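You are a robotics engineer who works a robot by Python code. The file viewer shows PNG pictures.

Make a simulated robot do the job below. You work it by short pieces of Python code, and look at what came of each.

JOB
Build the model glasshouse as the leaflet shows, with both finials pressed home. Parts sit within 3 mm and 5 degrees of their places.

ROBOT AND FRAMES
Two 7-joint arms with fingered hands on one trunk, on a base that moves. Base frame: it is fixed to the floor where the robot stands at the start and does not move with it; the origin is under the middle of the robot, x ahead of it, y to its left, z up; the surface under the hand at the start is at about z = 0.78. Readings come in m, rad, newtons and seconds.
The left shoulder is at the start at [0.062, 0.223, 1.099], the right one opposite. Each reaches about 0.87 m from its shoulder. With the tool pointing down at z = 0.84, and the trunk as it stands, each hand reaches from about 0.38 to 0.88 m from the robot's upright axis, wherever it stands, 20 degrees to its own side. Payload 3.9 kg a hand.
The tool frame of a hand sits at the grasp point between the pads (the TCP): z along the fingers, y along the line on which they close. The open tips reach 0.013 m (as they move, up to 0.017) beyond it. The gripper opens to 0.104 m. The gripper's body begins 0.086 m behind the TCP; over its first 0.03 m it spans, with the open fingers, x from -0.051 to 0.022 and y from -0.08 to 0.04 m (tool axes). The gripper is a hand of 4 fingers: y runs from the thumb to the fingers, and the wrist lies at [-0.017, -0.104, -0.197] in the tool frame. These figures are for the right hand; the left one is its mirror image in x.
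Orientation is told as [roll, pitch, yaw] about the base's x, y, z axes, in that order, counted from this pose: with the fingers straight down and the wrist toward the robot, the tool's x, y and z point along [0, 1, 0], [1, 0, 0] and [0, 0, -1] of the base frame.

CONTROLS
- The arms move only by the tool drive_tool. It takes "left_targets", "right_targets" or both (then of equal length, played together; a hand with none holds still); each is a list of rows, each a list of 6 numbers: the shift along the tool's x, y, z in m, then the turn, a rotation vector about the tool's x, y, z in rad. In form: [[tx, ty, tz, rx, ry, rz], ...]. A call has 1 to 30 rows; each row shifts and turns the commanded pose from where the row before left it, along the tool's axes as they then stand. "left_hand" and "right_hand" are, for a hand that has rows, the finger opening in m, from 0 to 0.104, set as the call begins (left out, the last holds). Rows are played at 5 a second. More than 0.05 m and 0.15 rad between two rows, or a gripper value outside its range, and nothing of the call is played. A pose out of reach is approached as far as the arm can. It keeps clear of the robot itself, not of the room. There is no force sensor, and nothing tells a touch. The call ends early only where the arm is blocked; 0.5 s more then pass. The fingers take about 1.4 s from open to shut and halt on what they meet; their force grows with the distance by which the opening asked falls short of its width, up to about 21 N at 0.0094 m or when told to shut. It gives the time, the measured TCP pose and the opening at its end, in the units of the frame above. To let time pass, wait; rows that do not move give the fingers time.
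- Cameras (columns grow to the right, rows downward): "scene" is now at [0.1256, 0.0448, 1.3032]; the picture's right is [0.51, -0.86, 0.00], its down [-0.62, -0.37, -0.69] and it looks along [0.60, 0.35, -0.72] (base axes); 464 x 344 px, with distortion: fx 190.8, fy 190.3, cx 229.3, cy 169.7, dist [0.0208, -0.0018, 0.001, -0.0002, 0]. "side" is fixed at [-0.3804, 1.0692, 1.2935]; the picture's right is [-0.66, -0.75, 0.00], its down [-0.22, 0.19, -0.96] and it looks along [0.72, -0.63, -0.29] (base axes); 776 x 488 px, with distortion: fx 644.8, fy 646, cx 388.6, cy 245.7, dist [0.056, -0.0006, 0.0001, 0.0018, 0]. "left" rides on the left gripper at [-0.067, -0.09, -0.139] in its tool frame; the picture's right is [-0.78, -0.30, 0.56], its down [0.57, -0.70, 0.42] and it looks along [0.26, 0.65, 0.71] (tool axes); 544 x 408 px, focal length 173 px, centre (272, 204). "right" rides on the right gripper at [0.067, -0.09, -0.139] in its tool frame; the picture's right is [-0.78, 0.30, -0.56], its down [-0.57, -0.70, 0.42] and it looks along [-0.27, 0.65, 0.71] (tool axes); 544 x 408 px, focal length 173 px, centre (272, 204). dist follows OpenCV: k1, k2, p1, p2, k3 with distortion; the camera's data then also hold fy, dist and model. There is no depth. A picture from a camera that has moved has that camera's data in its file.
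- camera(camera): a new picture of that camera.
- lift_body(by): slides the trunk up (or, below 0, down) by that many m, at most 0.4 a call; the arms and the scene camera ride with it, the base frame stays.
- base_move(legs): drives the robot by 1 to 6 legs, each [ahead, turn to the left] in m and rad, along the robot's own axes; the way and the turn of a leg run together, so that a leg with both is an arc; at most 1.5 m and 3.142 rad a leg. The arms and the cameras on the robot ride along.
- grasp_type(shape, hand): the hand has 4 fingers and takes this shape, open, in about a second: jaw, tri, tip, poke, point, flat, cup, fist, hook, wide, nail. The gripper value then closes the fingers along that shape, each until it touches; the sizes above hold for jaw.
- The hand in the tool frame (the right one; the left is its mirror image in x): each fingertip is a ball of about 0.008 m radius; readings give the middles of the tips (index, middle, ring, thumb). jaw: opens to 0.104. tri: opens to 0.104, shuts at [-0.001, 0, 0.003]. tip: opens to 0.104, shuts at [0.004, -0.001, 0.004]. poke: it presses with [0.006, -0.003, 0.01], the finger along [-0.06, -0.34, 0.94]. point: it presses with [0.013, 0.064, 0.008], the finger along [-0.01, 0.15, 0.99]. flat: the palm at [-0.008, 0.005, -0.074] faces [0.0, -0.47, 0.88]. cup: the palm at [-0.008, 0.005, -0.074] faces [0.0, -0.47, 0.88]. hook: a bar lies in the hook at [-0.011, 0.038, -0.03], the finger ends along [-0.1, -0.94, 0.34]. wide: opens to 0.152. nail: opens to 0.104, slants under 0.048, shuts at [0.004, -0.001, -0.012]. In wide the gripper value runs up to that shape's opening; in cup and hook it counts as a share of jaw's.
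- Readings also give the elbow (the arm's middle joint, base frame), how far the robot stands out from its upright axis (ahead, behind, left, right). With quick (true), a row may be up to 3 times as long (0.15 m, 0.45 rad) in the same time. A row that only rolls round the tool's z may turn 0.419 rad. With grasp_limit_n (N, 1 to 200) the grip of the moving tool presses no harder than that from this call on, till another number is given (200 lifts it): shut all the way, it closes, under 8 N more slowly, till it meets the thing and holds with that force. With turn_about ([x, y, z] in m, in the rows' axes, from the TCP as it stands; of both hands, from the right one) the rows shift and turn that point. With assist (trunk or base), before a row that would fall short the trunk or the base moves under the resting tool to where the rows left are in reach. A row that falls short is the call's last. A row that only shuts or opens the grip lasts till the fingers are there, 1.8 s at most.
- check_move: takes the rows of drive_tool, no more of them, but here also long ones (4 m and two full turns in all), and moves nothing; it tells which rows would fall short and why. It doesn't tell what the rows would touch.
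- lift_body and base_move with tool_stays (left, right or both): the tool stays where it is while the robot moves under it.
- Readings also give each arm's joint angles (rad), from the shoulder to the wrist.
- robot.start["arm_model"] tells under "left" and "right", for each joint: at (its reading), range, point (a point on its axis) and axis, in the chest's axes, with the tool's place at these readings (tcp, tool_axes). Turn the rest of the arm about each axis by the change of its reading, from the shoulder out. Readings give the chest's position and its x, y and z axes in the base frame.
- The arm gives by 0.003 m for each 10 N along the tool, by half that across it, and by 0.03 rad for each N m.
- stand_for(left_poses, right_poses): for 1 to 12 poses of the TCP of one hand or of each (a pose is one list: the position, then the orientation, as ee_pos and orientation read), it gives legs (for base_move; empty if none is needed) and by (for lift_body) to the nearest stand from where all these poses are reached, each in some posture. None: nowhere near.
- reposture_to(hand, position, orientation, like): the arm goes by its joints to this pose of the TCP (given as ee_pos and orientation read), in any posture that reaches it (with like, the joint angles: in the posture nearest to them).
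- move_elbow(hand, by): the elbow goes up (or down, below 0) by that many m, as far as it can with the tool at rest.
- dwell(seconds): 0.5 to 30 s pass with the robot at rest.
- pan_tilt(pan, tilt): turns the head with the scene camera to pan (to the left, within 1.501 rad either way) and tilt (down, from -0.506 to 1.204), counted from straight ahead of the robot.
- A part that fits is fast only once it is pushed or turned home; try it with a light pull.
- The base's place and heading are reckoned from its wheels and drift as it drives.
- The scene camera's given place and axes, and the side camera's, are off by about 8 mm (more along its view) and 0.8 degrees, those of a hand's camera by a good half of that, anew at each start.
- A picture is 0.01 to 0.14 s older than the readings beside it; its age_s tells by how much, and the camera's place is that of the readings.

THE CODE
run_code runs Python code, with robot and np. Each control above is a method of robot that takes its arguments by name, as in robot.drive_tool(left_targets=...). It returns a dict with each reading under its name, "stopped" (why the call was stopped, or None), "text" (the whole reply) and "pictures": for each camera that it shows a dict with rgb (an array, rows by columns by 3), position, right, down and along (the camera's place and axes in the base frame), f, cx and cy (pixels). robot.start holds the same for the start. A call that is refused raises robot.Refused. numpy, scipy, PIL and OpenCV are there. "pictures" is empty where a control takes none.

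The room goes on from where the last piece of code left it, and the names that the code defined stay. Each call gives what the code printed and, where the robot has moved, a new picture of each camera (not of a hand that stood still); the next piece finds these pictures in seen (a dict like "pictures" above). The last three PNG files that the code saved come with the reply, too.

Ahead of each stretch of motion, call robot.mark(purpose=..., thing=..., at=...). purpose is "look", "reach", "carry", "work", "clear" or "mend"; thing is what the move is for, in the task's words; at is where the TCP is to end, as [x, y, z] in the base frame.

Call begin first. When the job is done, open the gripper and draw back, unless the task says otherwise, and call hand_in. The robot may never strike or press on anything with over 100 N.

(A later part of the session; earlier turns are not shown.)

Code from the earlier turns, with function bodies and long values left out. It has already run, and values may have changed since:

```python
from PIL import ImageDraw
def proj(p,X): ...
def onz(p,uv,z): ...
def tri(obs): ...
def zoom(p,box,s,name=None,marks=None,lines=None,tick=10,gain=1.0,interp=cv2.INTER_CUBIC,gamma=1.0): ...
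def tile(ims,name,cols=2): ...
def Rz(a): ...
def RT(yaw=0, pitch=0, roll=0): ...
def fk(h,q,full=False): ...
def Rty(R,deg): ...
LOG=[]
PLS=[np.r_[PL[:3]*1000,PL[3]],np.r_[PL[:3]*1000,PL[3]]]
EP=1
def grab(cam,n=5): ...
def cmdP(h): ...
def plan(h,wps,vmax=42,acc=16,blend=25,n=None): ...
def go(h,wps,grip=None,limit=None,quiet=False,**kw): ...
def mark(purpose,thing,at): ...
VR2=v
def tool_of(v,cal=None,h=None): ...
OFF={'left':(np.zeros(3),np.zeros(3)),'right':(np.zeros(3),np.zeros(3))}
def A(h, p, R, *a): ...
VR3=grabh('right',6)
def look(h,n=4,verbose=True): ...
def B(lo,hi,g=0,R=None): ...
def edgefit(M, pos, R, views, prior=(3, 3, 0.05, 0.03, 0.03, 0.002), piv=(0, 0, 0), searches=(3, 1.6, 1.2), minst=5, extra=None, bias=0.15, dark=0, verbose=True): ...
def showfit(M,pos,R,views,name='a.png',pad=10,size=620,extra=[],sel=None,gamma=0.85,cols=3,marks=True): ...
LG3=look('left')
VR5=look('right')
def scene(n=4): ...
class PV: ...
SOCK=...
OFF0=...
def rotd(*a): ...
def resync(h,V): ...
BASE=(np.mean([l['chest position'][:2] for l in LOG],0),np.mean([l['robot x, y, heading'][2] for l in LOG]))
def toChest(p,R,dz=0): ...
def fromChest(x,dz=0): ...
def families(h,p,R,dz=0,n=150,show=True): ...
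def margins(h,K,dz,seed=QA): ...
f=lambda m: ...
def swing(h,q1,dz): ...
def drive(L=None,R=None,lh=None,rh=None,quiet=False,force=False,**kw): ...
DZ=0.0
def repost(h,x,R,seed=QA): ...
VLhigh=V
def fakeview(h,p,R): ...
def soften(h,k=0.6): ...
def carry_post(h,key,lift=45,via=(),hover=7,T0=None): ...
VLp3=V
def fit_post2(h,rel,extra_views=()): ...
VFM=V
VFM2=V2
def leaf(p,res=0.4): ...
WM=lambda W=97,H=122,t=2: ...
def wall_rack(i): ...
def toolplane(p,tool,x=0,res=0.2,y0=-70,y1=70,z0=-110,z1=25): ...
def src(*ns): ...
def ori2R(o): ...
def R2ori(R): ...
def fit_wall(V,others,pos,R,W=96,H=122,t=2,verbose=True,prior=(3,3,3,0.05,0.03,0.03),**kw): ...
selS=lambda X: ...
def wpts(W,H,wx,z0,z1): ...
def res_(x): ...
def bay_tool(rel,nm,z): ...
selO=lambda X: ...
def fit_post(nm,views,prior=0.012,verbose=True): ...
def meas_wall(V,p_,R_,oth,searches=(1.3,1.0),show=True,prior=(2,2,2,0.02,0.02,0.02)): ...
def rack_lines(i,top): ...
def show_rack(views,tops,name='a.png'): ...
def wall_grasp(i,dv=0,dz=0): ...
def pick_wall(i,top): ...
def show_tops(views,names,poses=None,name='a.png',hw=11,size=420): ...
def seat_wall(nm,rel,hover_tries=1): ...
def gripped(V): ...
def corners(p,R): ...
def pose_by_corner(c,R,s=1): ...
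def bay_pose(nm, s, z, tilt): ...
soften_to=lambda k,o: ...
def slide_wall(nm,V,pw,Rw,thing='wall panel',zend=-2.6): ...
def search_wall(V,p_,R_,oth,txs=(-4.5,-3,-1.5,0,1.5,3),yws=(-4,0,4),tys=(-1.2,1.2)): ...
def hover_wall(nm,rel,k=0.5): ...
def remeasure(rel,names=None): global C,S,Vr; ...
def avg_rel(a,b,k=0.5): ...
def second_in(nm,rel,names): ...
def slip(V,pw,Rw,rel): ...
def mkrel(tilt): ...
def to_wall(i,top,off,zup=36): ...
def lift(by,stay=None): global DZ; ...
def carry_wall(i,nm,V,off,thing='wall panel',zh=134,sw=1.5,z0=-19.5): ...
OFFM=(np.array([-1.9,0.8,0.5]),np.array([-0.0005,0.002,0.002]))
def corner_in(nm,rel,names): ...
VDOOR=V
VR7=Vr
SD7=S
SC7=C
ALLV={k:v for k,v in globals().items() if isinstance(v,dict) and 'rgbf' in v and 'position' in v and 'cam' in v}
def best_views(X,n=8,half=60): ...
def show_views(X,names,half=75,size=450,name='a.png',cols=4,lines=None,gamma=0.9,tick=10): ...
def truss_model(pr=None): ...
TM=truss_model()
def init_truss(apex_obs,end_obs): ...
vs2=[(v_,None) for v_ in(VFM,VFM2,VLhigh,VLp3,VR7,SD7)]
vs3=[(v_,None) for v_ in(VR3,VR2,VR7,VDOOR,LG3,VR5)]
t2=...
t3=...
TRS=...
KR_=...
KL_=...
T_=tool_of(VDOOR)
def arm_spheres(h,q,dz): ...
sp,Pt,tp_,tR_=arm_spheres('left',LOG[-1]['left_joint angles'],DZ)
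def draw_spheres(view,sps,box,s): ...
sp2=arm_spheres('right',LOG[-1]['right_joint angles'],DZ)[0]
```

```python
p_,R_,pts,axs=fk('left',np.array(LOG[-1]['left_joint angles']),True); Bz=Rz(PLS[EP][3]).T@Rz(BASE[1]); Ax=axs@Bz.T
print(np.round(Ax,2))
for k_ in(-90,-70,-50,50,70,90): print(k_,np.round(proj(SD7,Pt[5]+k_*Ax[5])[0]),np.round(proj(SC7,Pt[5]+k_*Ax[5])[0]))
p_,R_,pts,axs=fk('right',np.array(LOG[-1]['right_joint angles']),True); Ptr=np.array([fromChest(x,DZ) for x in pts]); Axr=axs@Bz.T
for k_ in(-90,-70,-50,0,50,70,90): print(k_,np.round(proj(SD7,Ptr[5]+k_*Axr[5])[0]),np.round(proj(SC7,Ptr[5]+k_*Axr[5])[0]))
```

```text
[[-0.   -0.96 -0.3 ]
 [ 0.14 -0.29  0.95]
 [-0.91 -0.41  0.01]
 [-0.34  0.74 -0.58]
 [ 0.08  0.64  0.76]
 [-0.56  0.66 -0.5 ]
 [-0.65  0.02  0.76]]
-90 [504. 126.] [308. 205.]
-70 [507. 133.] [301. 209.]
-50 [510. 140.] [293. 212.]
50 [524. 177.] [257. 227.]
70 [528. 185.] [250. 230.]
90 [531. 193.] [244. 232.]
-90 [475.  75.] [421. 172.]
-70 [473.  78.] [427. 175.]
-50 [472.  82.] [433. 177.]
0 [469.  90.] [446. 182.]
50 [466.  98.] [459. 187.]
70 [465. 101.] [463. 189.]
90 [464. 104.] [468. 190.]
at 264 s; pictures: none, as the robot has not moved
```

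```python
def arm_spheres(h,q,dz):
    p,R,pts,axs=fk(h,np.array(q,float),True); Bz=Rz(PLS[EP][3]).T@Rz(BASE[1])
    Pt=np.array([fromChest(x,dz) for x in pts]); Ax=axs@Bz.T; tp=fromChest(p,dz); tR=Bz@R
    seg=lambda a,b,r1,r2,n=8:[(a+(b-a)*t,r1+(r2-r1)*t) for t in np.linspace(0,1,n)]
    sx=1 if h=='right' else -1; a6=-sx*Ax[5]
    out={'upper':seg(Pt[1],Pt[3],60,55),'fore':seg(Pt[3],Pt[4],55,45,4)+seg(Pt[4],Pt[5]+a6*58,46,33,12),'j6':seg(Pt[5]-a6*20,Pt[5]+a6*64,38,33,5),'wrist':seg(Pt[5],Pt[6],38,38,3)+seg(Pt[6],tp+tR@[-15*sx,-50,-135],36,35,5),
         'cam':[(tp+tR@[72*sx,-98,-148],26)]}
    return out,Pt,tp,tR
HOUSE=[B([-60,-112,-22],[60,112,124])]+[B([s[0]-3,s[1]-3,120],[s[0]+3,s[1]+3,131]) for s in SOCK.values()]
def dist_boxes(c,M):
    return min(np.linalg.norm(np.maximum(np.abs((c-cc) if Rb is None else (c-cc)@Rb)-hs,0)) for cc,hs,Rb,g in M)
def clearance(h,q,dz,M):
    sp=arm_spheres(h,q,dz)[0]; return {k:round(min(dist_boxes(c,M)-r_ for c,r_ in L)) for k,L in sp.items()}
def placed(M,p,R): return [(p+R@c,hs,R if Rb is None else R@Rb,g) for c,hs,Rb,g in M]
sp=arm_spheres('left',LOG[-1]['left_joint angles'],DZ)[0]; sp2=arm_spheres('right',LOG[-1]['right_joint angles'],DZ)[0]
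tile([draw_spheres(SD7,[sp,sp2],(380,0,700,280),3),draw_spheres(SC7,[sp,sp2],(100,60,464,300),2.7)],'a.png',2)
for h_ in('left','right'):
  for dz in(0.06,0.12):
    for pt in(0,8,15):
        mg,Q=margins(h_,{'a':([122,-17.5,23],RT(1,pt))},dz); print(h_,dz,pt,np.round(mg,2),np.round(Q[0],2),clearance(h_,Q[0],dz,HOUSE))
HT=HOUSE+placed(TM,np.array([0,0,123.]),np.eye(3))
for dz in(0.0,0.06,0.1):
    mg,Q=margins('left',{'a':([226,23,23],RT(-20.5))},dz); print('t2',dz,np.round(mg,2),np.round(Q[0],2),clearance('left',Q[0],dz,HT))
```

```text
left 0.06 0 [0.99] [ 1.17  0.76 -1.42  1.52  0.72 -1.01  1.32] {'upper': 213, 'fore': 28, 'j6': 24, 'wrist': -3, 'cam': 21}
left 0.06 8 [0.98] [ 1.26  0.72 -1.44  1.42  0.97 -1.03  1.18] {'upper': 209, 'fore': 49, 'j6': 47, 'wrist': 13, 'cam': 27}
left 0.06 15 [0.94] [ 1.32  0.66 -1.46  1.29  1.18 -1.07  1.05] {'upper': 202, 'fore': 64, 'j6': 62, 'wrist': 29, 'cam': 36}
left 0.12 0 [1.07] [ 1.07  0.67 -1.41  1.39  0.61 -0.94  1.33] {'upper': 224, 'fore': 28, 'j6': 24, 'wrist': -3, 'cam': 21}
left 0.12 8 [1.03] [ 1.15  0.63 -1.44  1.3   0.87 -0.96  1.18] {'upper': 221, 'fore': 49, 'j6': 47, 'wrist': 13, 'cam': 27}
left 0.12 15 [0.97] [ 1.21  0.57 -1.45  1.17  1.09 -1.    1.03] {'upper': 215, 'fore': 64, 'j6': 62, 'wrist': 29, 'cam': 36}
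right 0.06 0 [0.67] [ 1.36  0.27 -1.53  1.12  0.81 -1.04  1.4 ] {'upper': 235, 'fore': 28, 'j6': 25, 'wrist': 1, 'cam': 21}
right 0.06 8 [0.61] [ 1.42  0.2  -1.54  0.97  1.07 -1.04  1.23] {'upper': 228, 'fore': 49, 'j6': 46, 'wrist': 16, 'cam': 33}
right 0.06 15 [0.49] [ 1.47  0.09 -1.53  0.72  1.31 -1.07  1.02] {'upper': 214, 'fore': 60, 'j6': 60, 'wrist': 30, 'cam': 41}
right 0.12 0 [0.57] [ 1.26  0.17 -1.55  0.96  0.73 -0.95  1.4 ] {'upper': 245, 'fore': 28, 'j6': 25, 'wrist': 1, 'cam': 21}
right 0.12 8 [0.49] [ 1.34  0.09 -1.58  0.78  1.04 -0.94  1.2 ] {'upper': 238, 'fore': 49, 'j6': 46, 'wrist': 16, 'cam': 33}
right 0.12 15 [-1.] [ 1.42 -0.18 -1.76  0.27  1.58 -0.93  0.83] {'upper': 229, 'fore': 62, 'j6': 61, 'wrist': 26, 'cam': 41}
t2 0.0 [0.89] [ 1.33  0.6  -1.3   0.93  1.33 -0.8   0.31] {'upper': 153, 'fore': 46, 'j6': 44, 'wrist': 78, 'cam': 26}
t2 0.06 [0.76] [ 1.27  0.5  -1.32  0.79  1.33 -0.7   0.26] {'upper': 168, 'fore': 48, 'j6': 46, 'wrist': 78, 'cam': 26}
t2 0.1 [0.57] [ 1.24  0.39 -1.34  0.61  1.4  -0.64  0.15] {'upper': 180, 'fore': 50, 'j6': 51, 'wrist': 78, 'cam': 26}
at 264 s; pictures: a.png
```

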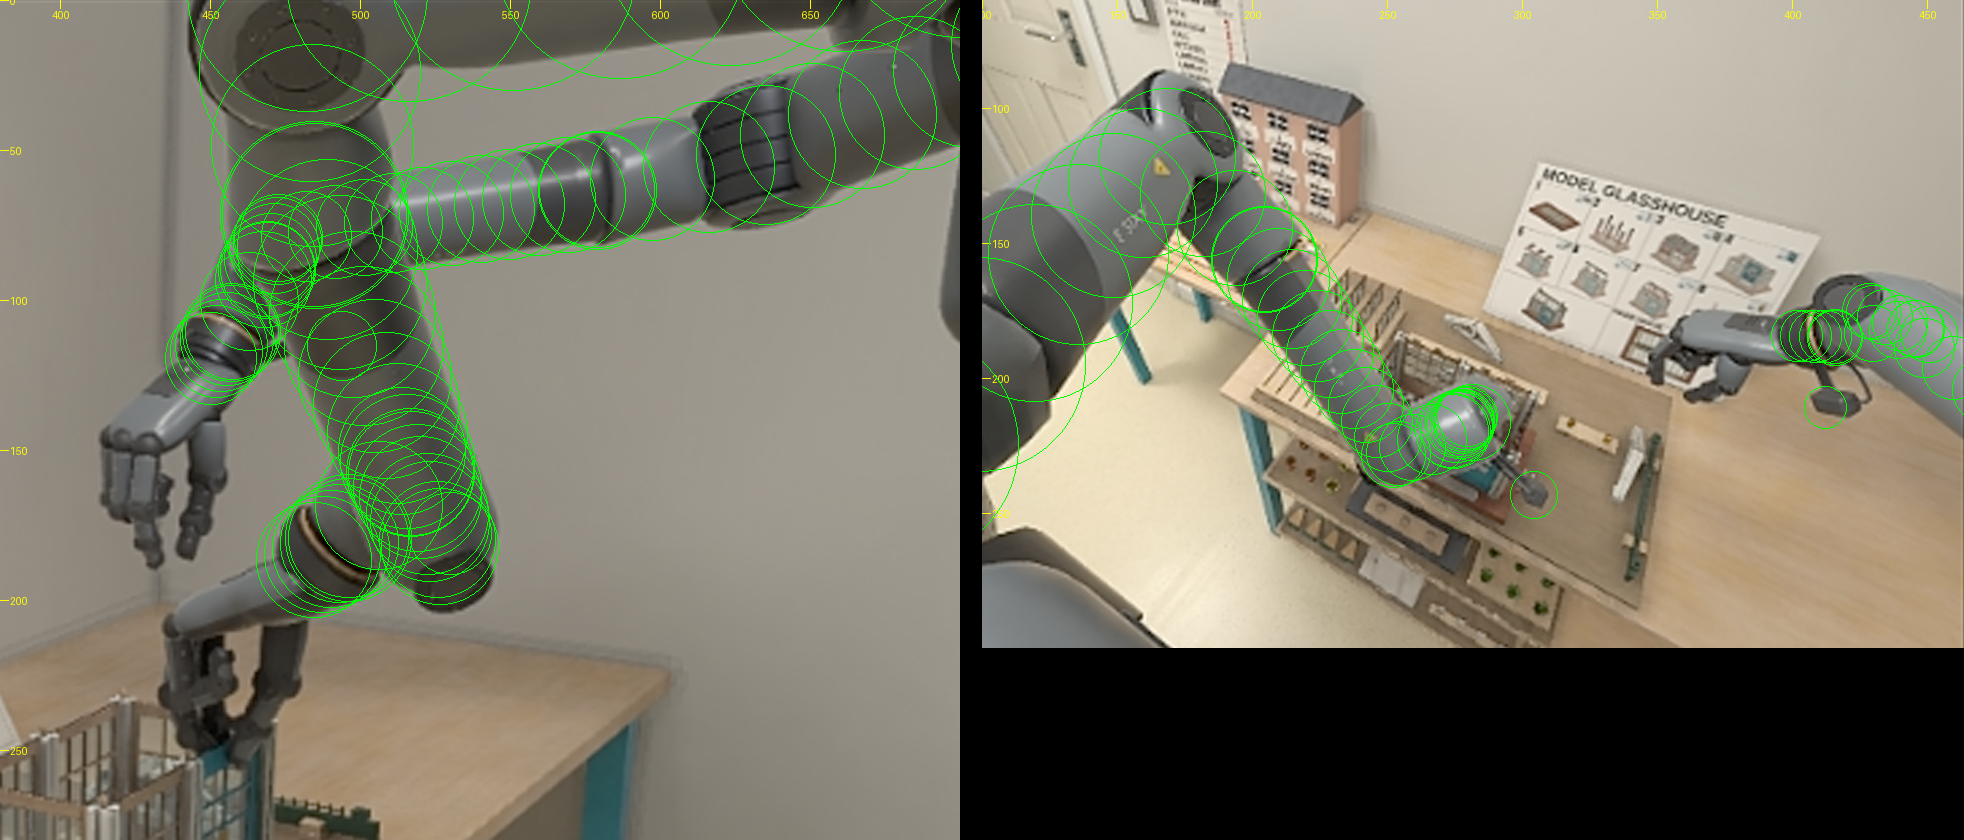

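```python
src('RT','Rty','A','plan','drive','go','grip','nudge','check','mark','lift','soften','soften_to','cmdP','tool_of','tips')
print(OFF, OFF0, OFFM)
print(cmdP('left'), cmdP('right'))
```

```text
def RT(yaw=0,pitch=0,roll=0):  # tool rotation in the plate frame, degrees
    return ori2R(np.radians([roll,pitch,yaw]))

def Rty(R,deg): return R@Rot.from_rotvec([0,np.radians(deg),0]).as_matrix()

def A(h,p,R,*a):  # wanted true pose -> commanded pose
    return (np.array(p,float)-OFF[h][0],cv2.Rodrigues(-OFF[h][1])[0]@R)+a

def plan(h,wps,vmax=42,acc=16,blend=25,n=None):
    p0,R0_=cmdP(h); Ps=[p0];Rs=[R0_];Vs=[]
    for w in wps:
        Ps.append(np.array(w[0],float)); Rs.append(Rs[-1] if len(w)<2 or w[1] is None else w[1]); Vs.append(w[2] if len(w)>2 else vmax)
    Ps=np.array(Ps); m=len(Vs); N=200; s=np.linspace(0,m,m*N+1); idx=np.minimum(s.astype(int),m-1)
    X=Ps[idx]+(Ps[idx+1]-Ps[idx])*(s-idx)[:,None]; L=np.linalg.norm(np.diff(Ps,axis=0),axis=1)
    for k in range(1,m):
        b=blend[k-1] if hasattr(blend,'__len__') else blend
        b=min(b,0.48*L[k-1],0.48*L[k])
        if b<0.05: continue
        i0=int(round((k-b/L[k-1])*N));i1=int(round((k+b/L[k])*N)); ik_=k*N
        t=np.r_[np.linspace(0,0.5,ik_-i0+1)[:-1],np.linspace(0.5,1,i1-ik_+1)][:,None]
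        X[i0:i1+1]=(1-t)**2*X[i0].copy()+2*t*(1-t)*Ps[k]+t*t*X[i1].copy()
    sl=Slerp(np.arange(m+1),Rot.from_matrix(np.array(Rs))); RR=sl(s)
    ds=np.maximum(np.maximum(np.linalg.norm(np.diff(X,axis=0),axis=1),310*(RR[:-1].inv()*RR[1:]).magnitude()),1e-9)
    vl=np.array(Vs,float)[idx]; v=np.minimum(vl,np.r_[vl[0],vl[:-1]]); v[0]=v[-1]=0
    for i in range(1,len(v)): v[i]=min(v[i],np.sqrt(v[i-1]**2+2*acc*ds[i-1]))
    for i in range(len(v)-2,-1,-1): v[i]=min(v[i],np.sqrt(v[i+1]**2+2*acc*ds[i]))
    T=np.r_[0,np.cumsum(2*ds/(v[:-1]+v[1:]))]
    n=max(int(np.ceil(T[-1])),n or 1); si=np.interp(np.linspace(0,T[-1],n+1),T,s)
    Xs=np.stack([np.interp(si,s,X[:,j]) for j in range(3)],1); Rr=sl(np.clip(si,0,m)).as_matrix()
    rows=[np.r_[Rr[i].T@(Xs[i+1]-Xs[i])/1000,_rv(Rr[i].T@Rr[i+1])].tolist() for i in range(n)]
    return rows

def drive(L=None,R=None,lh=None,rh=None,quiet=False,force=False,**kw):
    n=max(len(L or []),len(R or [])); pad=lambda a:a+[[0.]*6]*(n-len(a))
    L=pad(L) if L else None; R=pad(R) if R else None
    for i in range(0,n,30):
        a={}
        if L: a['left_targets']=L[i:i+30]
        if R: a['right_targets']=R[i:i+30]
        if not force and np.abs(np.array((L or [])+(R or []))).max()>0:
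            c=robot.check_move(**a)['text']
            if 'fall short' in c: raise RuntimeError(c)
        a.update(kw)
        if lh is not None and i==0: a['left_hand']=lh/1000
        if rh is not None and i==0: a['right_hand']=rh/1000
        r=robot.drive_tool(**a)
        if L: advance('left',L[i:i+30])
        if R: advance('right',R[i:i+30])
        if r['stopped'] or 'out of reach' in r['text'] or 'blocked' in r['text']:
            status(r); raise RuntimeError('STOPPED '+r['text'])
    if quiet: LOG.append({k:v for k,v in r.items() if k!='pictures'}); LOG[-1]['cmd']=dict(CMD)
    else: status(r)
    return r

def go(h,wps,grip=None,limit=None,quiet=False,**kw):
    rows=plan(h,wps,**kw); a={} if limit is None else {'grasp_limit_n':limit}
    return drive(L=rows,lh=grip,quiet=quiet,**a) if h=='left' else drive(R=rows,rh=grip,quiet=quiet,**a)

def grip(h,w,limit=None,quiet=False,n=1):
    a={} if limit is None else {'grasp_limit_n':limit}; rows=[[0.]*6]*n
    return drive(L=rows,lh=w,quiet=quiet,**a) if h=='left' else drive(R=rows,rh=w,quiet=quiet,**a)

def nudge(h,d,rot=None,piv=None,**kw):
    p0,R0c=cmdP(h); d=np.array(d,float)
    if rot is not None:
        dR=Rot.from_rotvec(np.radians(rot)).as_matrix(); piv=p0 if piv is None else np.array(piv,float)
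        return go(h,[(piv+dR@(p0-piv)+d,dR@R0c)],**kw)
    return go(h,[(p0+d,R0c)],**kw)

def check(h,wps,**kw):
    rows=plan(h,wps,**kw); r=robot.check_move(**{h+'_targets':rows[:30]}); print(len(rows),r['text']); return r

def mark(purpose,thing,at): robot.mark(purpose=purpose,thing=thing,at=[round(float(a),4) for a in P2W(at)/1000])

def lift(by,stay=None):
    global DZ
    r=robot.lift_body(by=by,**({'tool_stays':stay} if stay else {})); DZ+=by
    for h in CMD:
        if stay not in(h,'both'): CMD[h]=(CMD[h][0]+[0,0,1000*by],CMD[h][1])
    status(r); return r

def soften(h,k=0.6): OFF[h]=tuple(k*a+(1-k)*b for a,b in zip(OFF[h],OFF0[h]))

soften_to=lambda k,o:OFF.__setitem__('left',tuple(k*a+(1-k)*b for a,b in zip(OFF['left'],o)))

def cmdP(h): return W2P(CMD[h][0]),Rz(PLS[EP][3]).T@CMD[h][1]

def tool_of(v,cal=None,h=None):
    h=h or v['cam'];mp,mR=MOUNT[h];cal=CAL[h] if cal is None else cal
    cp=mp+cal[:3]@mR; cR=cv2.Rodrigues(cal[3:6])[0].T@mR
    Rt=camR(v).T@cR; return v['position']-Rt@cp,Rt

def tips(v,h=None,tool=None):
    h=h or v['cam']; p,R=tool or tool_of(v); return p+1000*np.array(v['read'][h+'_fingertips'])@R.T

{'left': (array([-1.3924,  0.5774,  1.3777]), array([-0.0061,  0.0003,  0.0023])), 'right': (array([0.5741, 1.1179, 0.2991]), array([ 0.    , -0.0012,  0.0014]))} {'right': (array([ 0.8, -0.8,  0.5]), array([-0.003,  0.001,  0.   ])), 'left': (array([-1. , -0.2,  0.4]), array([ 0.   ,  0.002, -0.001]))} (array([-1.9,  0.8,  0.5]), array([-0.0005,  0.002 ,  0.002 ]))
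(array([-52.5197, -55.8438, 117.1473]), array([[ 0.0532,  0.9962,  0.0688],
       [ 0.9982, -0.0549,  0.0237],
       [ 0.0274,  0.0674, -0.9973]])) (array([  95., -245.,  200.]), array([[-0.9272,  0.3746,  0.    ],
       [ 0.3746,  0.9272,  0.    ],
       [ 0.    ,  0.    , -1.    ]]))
at 264 s; pictures: none, as the robot has not moved
```

```python
SD8=grab('side',4); SC8=scene(4)
from PIL import Image
Image.fromarray(SD8['rgb'].astype(np.uint8)).resize((1552,976),Image.LANCZOS).save('a.png')
Image.fromarray(SC8['rgb'].astype(np.uint8)).resize((1392,1032),Image.LANCZOS).save('b.png')
VR8=look('right',4)
Image.fromarray(VR8['rgb'].astype(np.uint8)).resize((1360,1020),Image.LANCZOS).save('c.png')
print(list(ALLV.keys()))
```

```text
right n 77 rms 0.13 dv [-0.1 -1.6  0.2  1.1  2.2  1.1]
right tool [  95.58 -243.87  200.29] off [0.58 1.13 0.29] [ 0.  -1.2  1.4]
['v', 'VR2', 'sd', 'sc', 'VR3', 'VG', 'VH', 'SH', 'CH', 'VR4', 'VL2', 'SD1', 'SC1', 'VG2', 'LG2', 'SG2', 'VG3', 'LG3', 'SG3', 'VR5', 'LG4', 'VR6', 'VG4', 'LG5', 'CG', 'SG', 'VG5', 'LG6', 'CG2', 'SG5', 'LH', 'V', 'Lv', 'Sv', 'Sv2', 'Lv3', 'Sv3', 'S', 'V2', 'VP4', 'VFR', 'VS', 'VLhigh', 'VLp1', 'VLp2', 'O', 'VFL', 'VLp3', 'VFM', 'VFM2', 'VW1', 'VWG', 'Vr', 'C', 'VW0', 'vw', 'VDOOR', 'VR7', 'SD7', 'SC7']
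at 264 s; pictures: a.png, b.png, c.png
```

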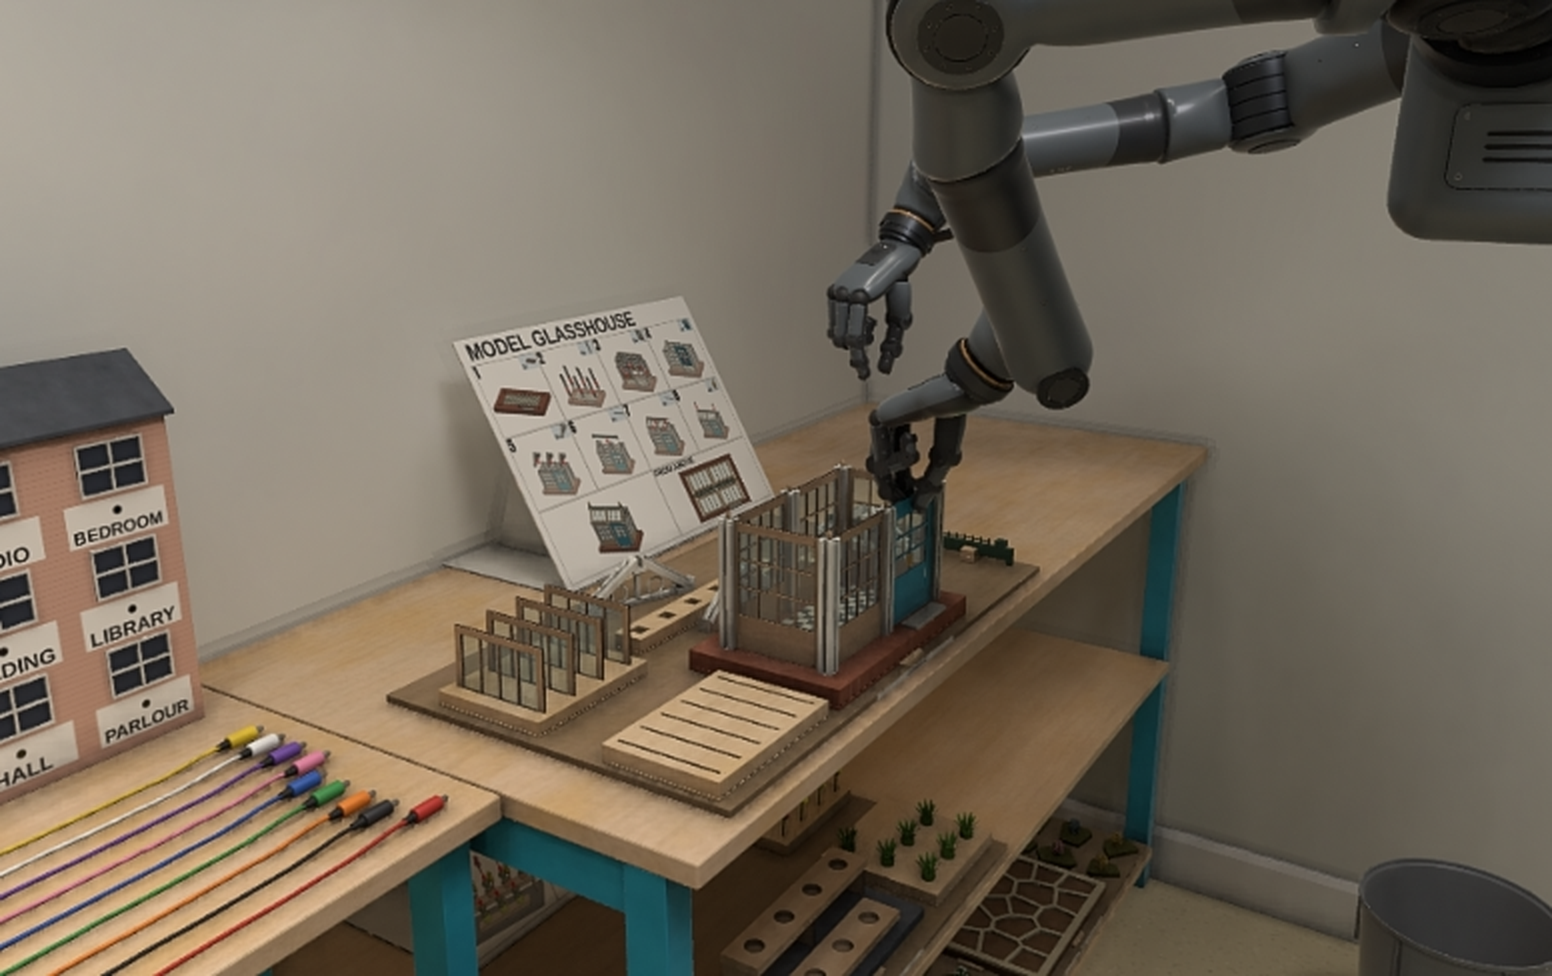

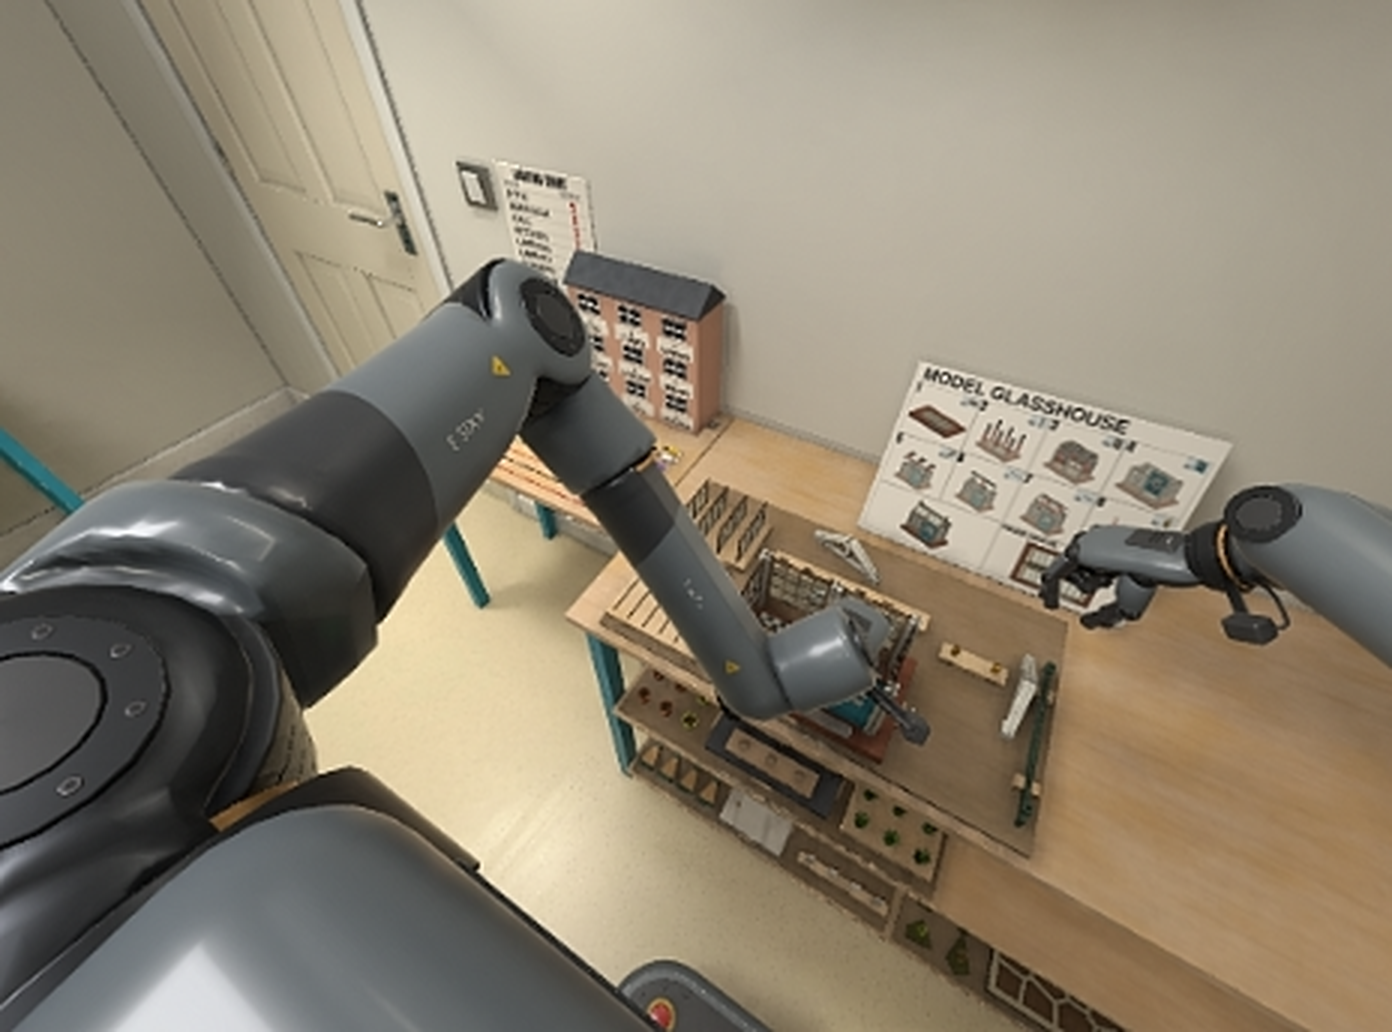

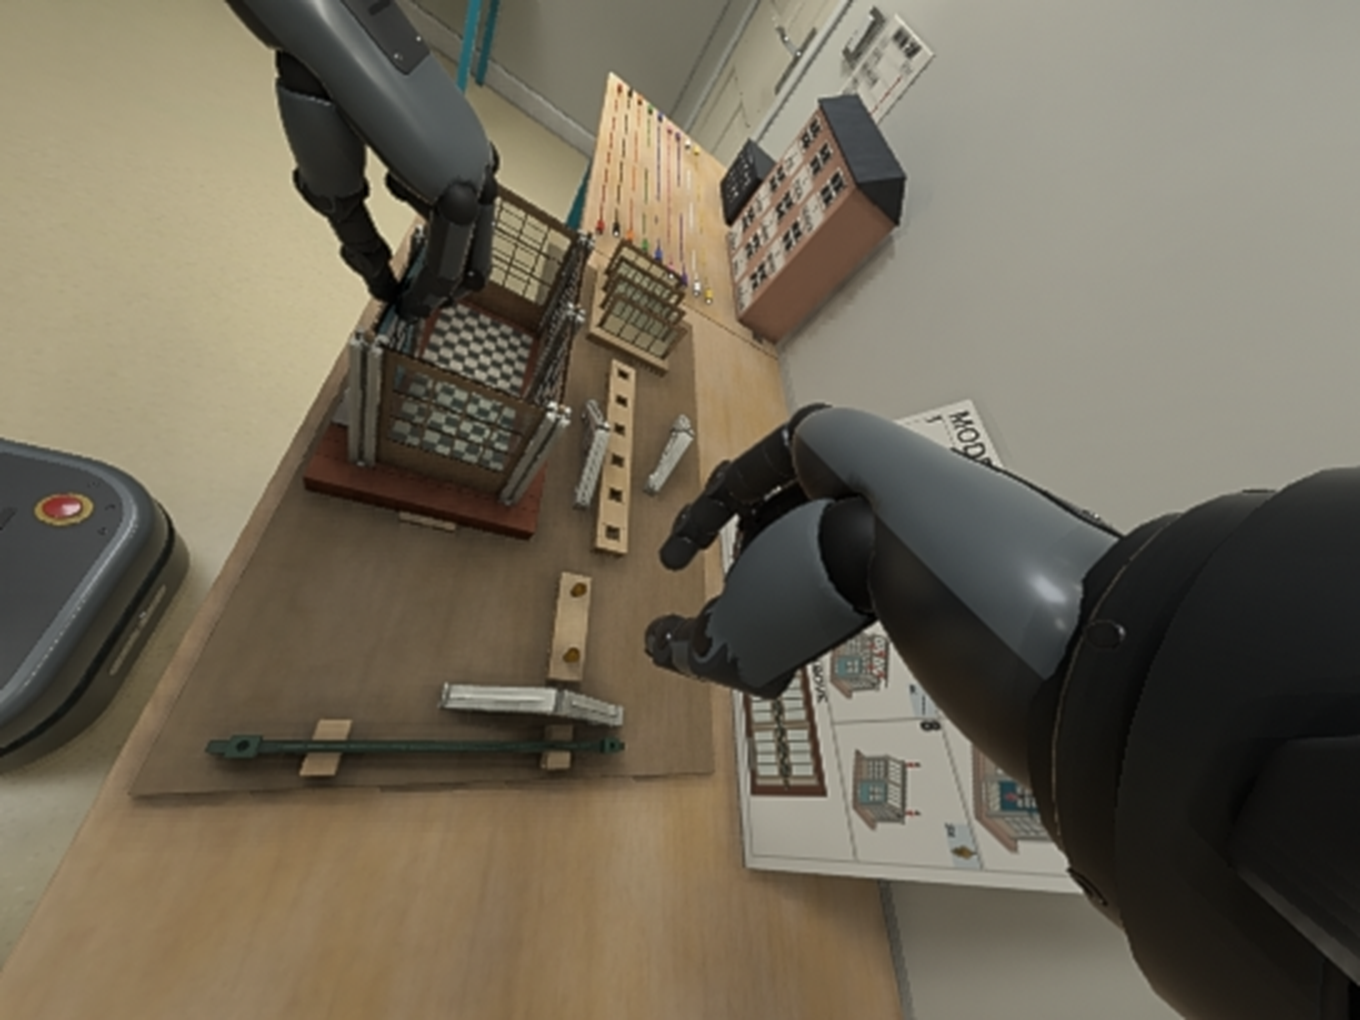

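```python
for k in ('SD8','SC8','VR8'): ALLV[k]=globals()[k]
print(np.round(RT(1,10),3)); print(np.round(RT(-90,10),3))
K={'up':([-53,-55,175],RT(0)),'over':([122,-17.5,170],RT(1,10)),'t1':([122,-17.5,23],RT(1,10)),'t1hi':([122,-17.5,200],RT(1,10)),'mid':([0,0,200],RT(-45,10)),'pl':([0,0,169],RT(-90,10)),'t2':([225.8,23,23],RT(-20.5,0)),'t2hi':([225.8,23,200],RT(-20.5,0)),'pl2':([0,104.8,169],RT(-90,0))}
for dz in (0.27,0.15,0.06):
    m,Q=margins('left',K,dz); print(dz,dict(zip(K,np.round(m,2))))
    for k,q in zip(K,Q): print('   ',k,clearance('left',q,dz,HOUSE))
K={'now':([95,-245,200],RT(68)),'t3':([107,-266,23],RT(86.3)),'pl3':([0,-104.6,169],RT(90)),'ridge':([70,-300,10],RT(90)),'rpl':([0,0,190],RT(0))}
for dz in (0.27,0.15,0.06):
    m,Q=margins('right',K,dz); print(dz,dict(zip(K,np.round(m,2))))
print(LOG[-1])
```

```text
[[-0.017  0.985 -0.174]
 [ 1.     0.017 -0.003]
 [ 0.    -0.174 -0.985]]
[[ 1.     0.    -0.   ]
 [ 0.    -0.985  0.174]
 [ 0.    -0.174 -0.985]]
0.27 {'up': np.float64(0.49), 'over': np.float64(1.01), 't1': np.float64(0.55), 't1hi': np.float64(1.0), 'mid': np.float64(0.66), 'pl': np.float64(0.94), 't2': np.float64(-1.0), 't2hi': np.float64(0.62), 'pl2': np.float64(0.94)}
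    up {'upper': 364, 'fore': 223, 'j6': 222, 'wrist': 154, 'cam': 189}
    over {'upper': 341, 'fore': 199, 'j6': 198, 'wrist': 150, 'cam': 176}
    t1 {'upper': 275, 'fore': 56, 'j6': 53, 'wrist': 18, 'cam': 30}
    t1hi {'upper': 359, 'fore': 228, 'j6': 227, 'wrist': 179, 'cam': 206}
    mid {'upper': 421, 'fore': 242, 'j6': 241, 'wrist': 181, 'cam': 210}
    pl {'upper': 386, 'fore': 238, 'j6': 207, 'wrist': 149, 'cam': 178}
    t2 {'upper': 275, 'fore': 55, 'j6': 42, 'wrist': 14, 'cam': 16}
    t2hi {'upper': 331, 'fore': 232, 'j6': 231, 'wrist': 210, 'cam': 198}
    pl2 {'upper': 417, 'fore': 244, 'j6': 215, 'wrist': 148, 'cam': 184}
0.15 {'up': np.float64(0.26), 'over': np.float64(0.91), 't1': np.float64(0.96), 't1hi': np.float64(0.88), 'mid': np.float64(0.53), 'pl': np.float64(0.79), 't2': np.float64(-1.0), 't2hi': np.float64(0.93), 'pl2': np.float64(0.82)}
    up {'upper': 347, 'fore': 222, 'j6': 222, 'wrist': 154, 'cam': 189}
    over {'upper': 308, 'fore': 199, 'j6': 198, 'wrist': 150, 'cam': 176}
    t1 {'upper': 227, 'fore': 54, 'j6': 52, 'wrist': 18, 'cam': 30}
    t1hi {'upper': 325, 'fore': 229, 'j6': 227, 'wrist': 179, 'cam': 206}
    mid {'upper': 388, 'fore': 242, 'j6': 241, 'wrist': 181, 'cam': 210}
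    pl {'upper': 350, 'fore': 237, 'j6': 207, 'wrist': 149, 'cam': 178}
    t2 {'upper': 207, 'fore': 53, 'j6': 50, 'wrist': 57, 'cam': 21}
    t2hi {'upper': 280, 'fore': 227, 'j6': 225, 'wrist': 210, 'cam': 198}
    pl2 {'upper': 388, 'fore': 241, 'j6': 215, 'wrist': 148, 'cam': 184}
0.06 {'up': np.float64(0.19), 'over': np.float64(0.83), 't1': np.float64(0.97), 't1hi': np.float64(0.8), 'mid': np.float64(0.53), 'pl': np.float64(0.77), 't2': np.float64(0.76), 't2hi': np.float64(0.95), 'pl2': np.float64(0.7)}
    up {'upper': 341, 'fore': 222, 'j6': 222, 'wrist': 154, 'cam': 189}
    over {'upper': 281, 'fore': 200, 'j6': 199, 'wrist': 150, 'cam': 176}
    t1 {'upper': 207, 'fore': 54, 'j6': 51, 'wrist': 18, 'cam': 30}
    t1hi {'upper': 296, 'fore': 229, 'j6': 228, 'wrist': 179, 'cam': 206}
    mid {'upper': 357, 'fore': 243, 'j6': 242, 'wrist': 181, 'cam': 210}
    pl {'upper': 318, 'fore': 227, 'j6': 208, 'wrist': 149, 'cam': 178}
    t2 {'upper': 168, 'fore': 61, 'j6': 60, 'wrist': 78, 'cam': 41}
    t2hi {'upper': 241, 'fore': 208, 'j6': 226, 'wrist': 210, 'cam': 198}
    pl2 {'upper': 355, 'fore': 238, 'j6': 215, 'wrist': 148, 'cam': 184}
0.27 {'now': np.float64(1.11), 't3': np.float64(-1.0), 'pl3': np.float64(1.04), 'ridge': np.float64(-1.0), 'rpl': np.float64(0.75)}
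0.15 {'now': np.float64(0.98), 't3': np.float64(0.54), 'pl3': np.float64(0.86), 'ridge': np.float64(0.81), 'rpl': np.float64(0.72)}
0.06 {'now': np.float64(0.86), 't3': np.float64(0.77), 'pl3': np.float64(0.83), 'ridge': np.float64(0.77), 'rpl': np.float64(0.71)}
{'stopped': None, 'text': "clock: 264.1\nleft_ee_pos: [0.4298, 0.1863, 0.9299]\nleft_orientation: [0.021, -0.067, 0.235]\nleft_grip_width: 0.0001\nleft_shape: tri\nleft_fingertips: [[-0.0075, 0.0073, 0.0037], [0.0102, 0.0071, 0.0025], [0.0301, -0.0041, -0.065], [-0.0003, -0.0074, 0.0025]]\nleft_joint angles: [1.428, 0.702, -2.187, 1.902, 0.25, -1.0, 2.243]\nleft_elbow: [0.2074, 0.4041, 1.3569]\nright_ee_pos: [0.6266, 0.0486, 1.0115]\nright_orientation: [-0.001, 0.002, 1.48]\nright_grip_width: 0.0219\nright_shape: tip\nright_fingertips: [[0.0085, 0.0185, 0.0036], [-0.0111, -0.004, -0.0465], [-0.0298, -0.0072, -0.0538], [0.0005, -0.019, 0.0025]]\nright_joint angles: [1.019, 0.805, -1.08, 1.278, 1.716, -0.908, -0.731]\nright_elbow: [0.3662, -0.2713, 1.2905]\nleft joints allow a turn about the tool's z of: [6.283, -1.745]\ntrunk travel left (down, up): [-0.82, 0.12]\nrobot x, y, heading: [-0.0498, -0.0057, 0.288]\nstands out: [0.72, 0.242, 0.395, 0.441]\nchest position: [-0.0492, -0.0069, 1.3676]\nchest axes: [[0.959, 0.2834, 0.0], [-0.2834, 0.959, -0.0001], [0.0, 0.0001, 1.0]]\nhead pan, tilt: [0.534, 0.805]", 'clock': 264.1, 'left_ee_pos': [0.4298, 0.1863, 0.9299], 'left_orientation': [0.021, -0.067, 0.235], 'left_grip_width': 0.0001, 'left_shape': 'tri', 'left_fingertips': [[-0.0075, 0.0073, 0.0037], [0.0102, 0.0071, 0.0025], [0.0301, -0.0041, -0.065], [-0.0003, -0.0074, 0.0025]], 'left_joint angles': [1.428, 0.702, -2.187, 1.902, 0.25, -1.0, 2.243], 'left_elbow': [0.2074, 0.4041, 1.3569], 'right_ee_pos': [0.6266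, 0.0486, 1.0115], 'right_orientation': [-0.001, 0.002, 1.48], 'right_grip_width': 0.0219, 'right_shape': 'tip', 'right_fingertips': [[0.0085, 0.0185, 0.0036], [-0.0111, -0.004, -0.0465], [-0.0298, -0.0072, -0.0538], [0.0005, -0.019, 0.0025]], 'right_joint angles': [1.019, 0.805, -1.08, 1.278, 1.716, -0.908, -0.731], 'right_elbow': [0.3662, -0.2713, 1.2905], "left joints allow a turn about the tool's z of": [6.283, -1.745], 'trunk travel left (down, up)': [-0.82, 0.12], 'robot x, y, heading': [-0.0498, -0.0057, 0.288], 'stands out': [0.72, 0.242, 0.395, 0.441], 'chest position': [-0.0492, -0.0069, 1.3676], 'chest axes': [[0.959, 0.2834, 0.0], [-0.2834, 0.959, -0.0001], [0.0, 0.0001, 1.0]], 'head pan, tilt': [0.534, 0.805], 'cmd': {'left': (array([431.2595, 187.4403, 929.0729]), array([[-0.234 ,  0.9704,  0.0592],
       [ 0.9719,  0.2317,  0.0423],
       [ 0.0274,  0.0674, -0.9973]])), 'right': (array([ 626.6323,   48.2584, 1011.9256]), array([[-0.9955,  0.0944,  0.    ],
       [ 0.0944,  0.9955,  0.    ],
       [ 0.    ,  0.    , -1.    ]]))}}
at 264 s; pictures: none, as the robot has not moved
```

```python
pc,Rc=cmdP('left')
mark('clear','door',pc+[0,0,16])
rows=[[0.]*6]*2+plan('left',[(pc+[0,0,16],Rc)],vmax=7,acc=6)
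r=drive(L=rows,lh=11,quiet=True)
OFF['left']=(np.array([-1.5,1.0,0.4]),np.array([-0.003,0.001,0.002]))
mark('reach','truss',[122.2,-17.5,24])
r=go('left',[(pc+[0,0,52],Rc,25),A('left',[128,-17.5,168],RT(1,9),40),A('left',[128,-17.5,150],RT(1,9),20)],grip=32,blend=[22,9],quiet=True)
r=lift(-0.21,'both')
VT0=look('left',4); VR9=look('right',4); SD9=grab('side',4)
print(VT0['read']['left_fingertips'])
Image.fromarray(VT0['rgb'].astype(np.uint8)).resize((1360,1020),Image.LANCZOS).save('a.png')
Image.fromarray(VR9['rgb'].astype(np.uint8)).resize((1360,1020),Image.LANCZOS).save('b.png')
```

```text
t 272.3 stopped None chest z 1.1577
  left cmd [129.5 -18.5 149.6] read-cmd [ 0.3  0.2 -1. ] mrad [-2. -3.  3.] grip 0.0324 q [ 1.91  0.76 -2.02  1.49  1.6  -0.82  1.17]
  right cmd [  95. -245.  200.] read-cmd [ 0.6 -1.1  0.3] mrad [-2. -0.  2.] grip 0.0219 q [ 1.27  0.98 -0.96  1.44  1.83 -1.19 -0.53]
left n 118 rms 0.06 dv [-0.   1.  -0.7 -0.8 -0.7  0.8]
left tool [128.85 -17.88 149.14] off [-0.65  0.62 -0.46] [-0.7 -2.6  3.1]
right n 80 rms 0.14 dv [-0.4 -2.   0.5  0.7  1.3  1. ]
right tool [  95.86 -244.24  201.44] off [0.86 0.76 1.44] [-0.7 -0.5  1.4]
[[-0.0091, 0.0236, 0.0042], [0.0105, 0.0248, 0.0042], [0.03, -0.0066, -0.0542], [-0.0006, -0.0254, 0.0027]]
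at 272 s; pictures: scene, left, side, a.png, b.png
```

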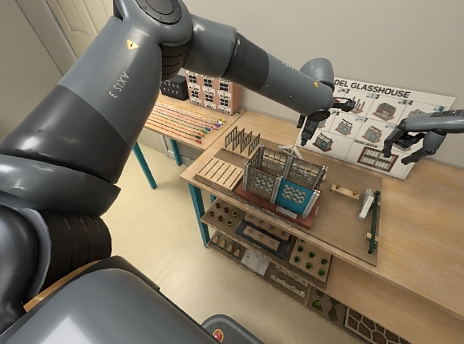

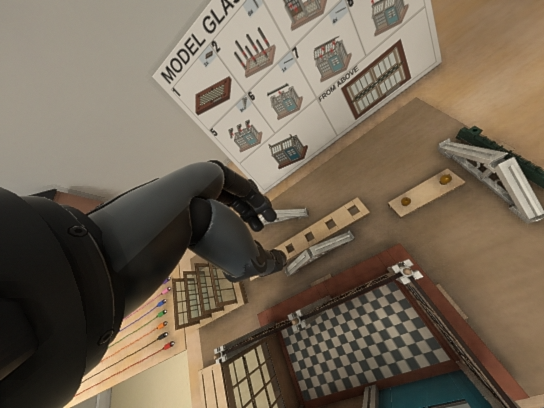

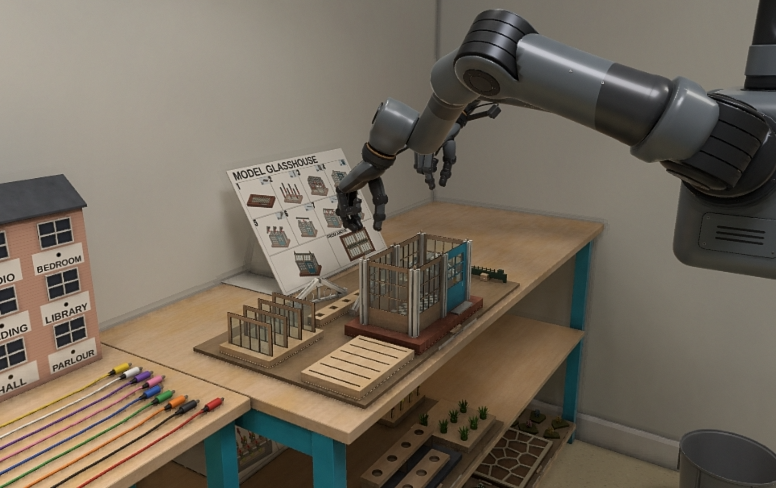

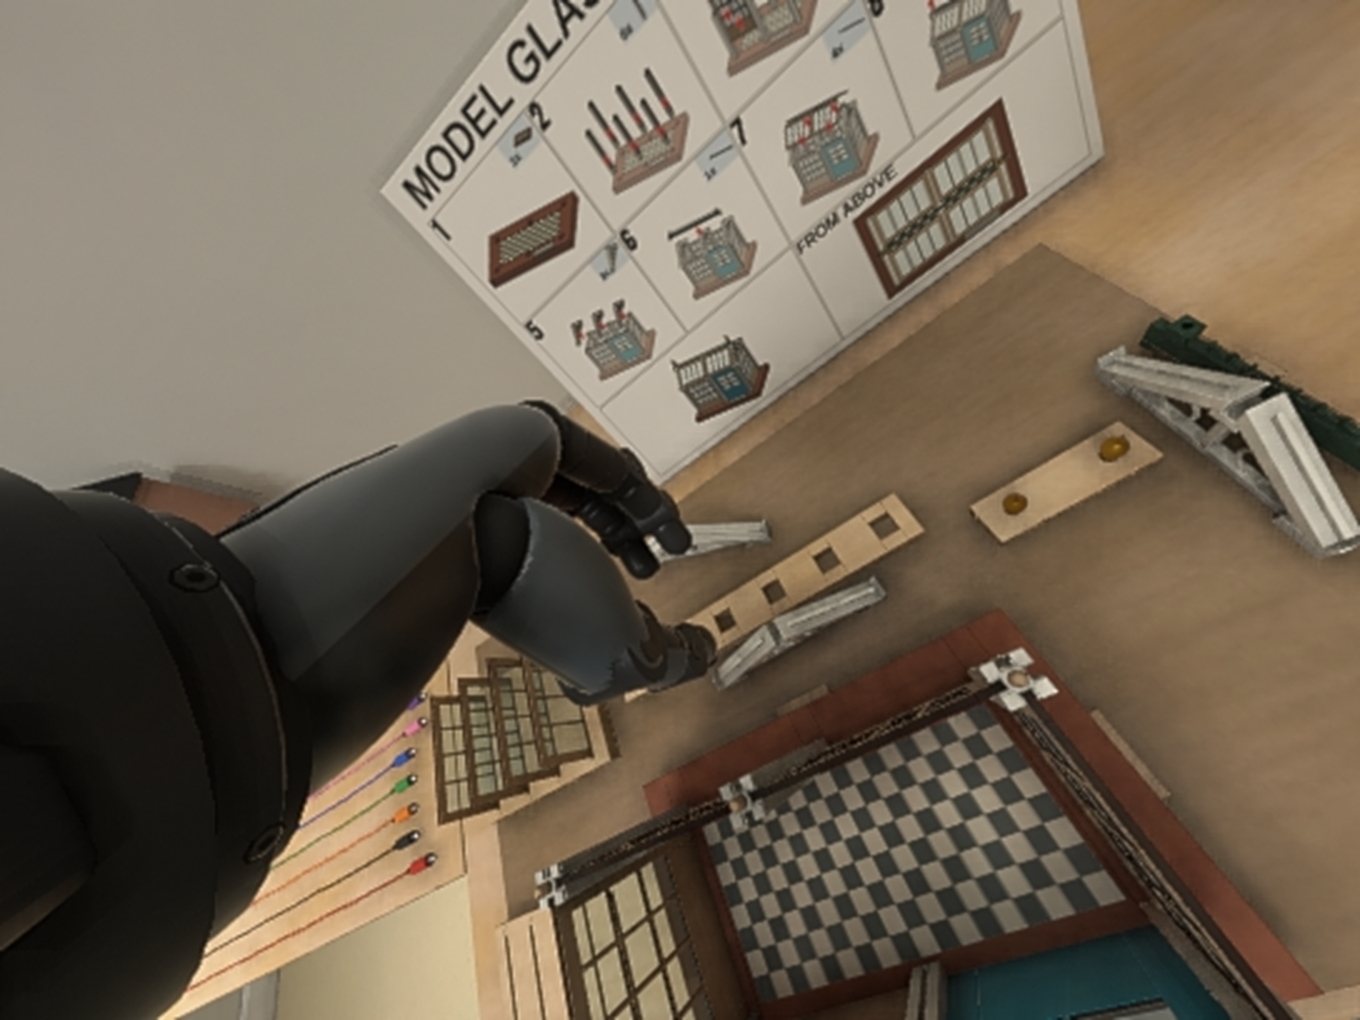

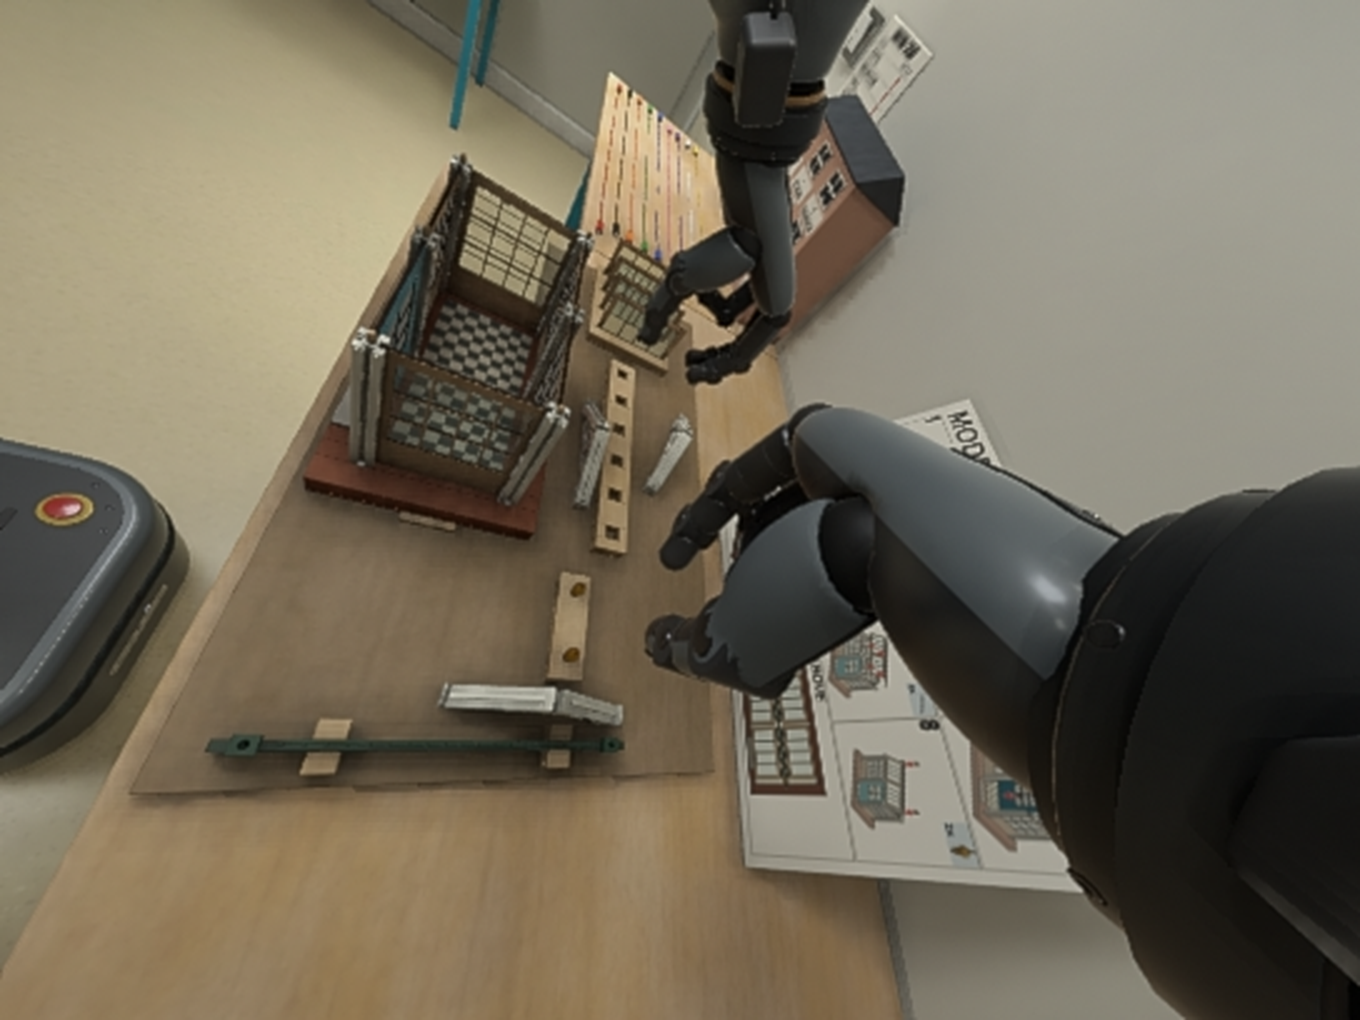

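```python
SC9=scene(4)
for k in ('VT0','VR9','SD9','SC9'): ALLV[k]=globals()[k]
p_,R_=edgefit(TM,*TRS['t1'],[(VT0,None),(VR9,None,0.7),(ALLV['VR7'],None,0.5)],prior=(3,3,0.1,0.002,0.002,0.05),searches=(2,1.5,1.2))
showfit(TM,p_,R_,[VT0,VR9,SC9],'a.png',size=520)
show_tops([VT0,VR9,SC9,SD9],['FR','FM','FL'],name='b.png',size=330)
# profile of the left hand on the plane through the tool, house outline shifted by the planned descent
pt,Rt=tool_of(VT0); dlt=pt-np.array([122.2,-17.5,24.5])
L=[(np.array([[59.5,vv,60],[59.5,vv,124],[54.7,vv,124],[54.7,vv,131],[50,vv,131]])+dlt,(255,0,0)) for vv in (-30,0)]
zoom(VR9,(230,0,350,170),7,lines=L,gamma=0.8).save('c.png')
```

```text
fit [122.53 -17.67 -22.79] rot deg [-0.02 -0.05 90.9 ] sd [0.07 0.19 0.1 ] [0.11 0.11 0.11] [('left', 84, 0.12, -0.25), ('right', 38, 0.27, -0.22), ('right', 38, 0.36, -0.11)]
at 272 s; pictures: a.png, b.png, c.png
```

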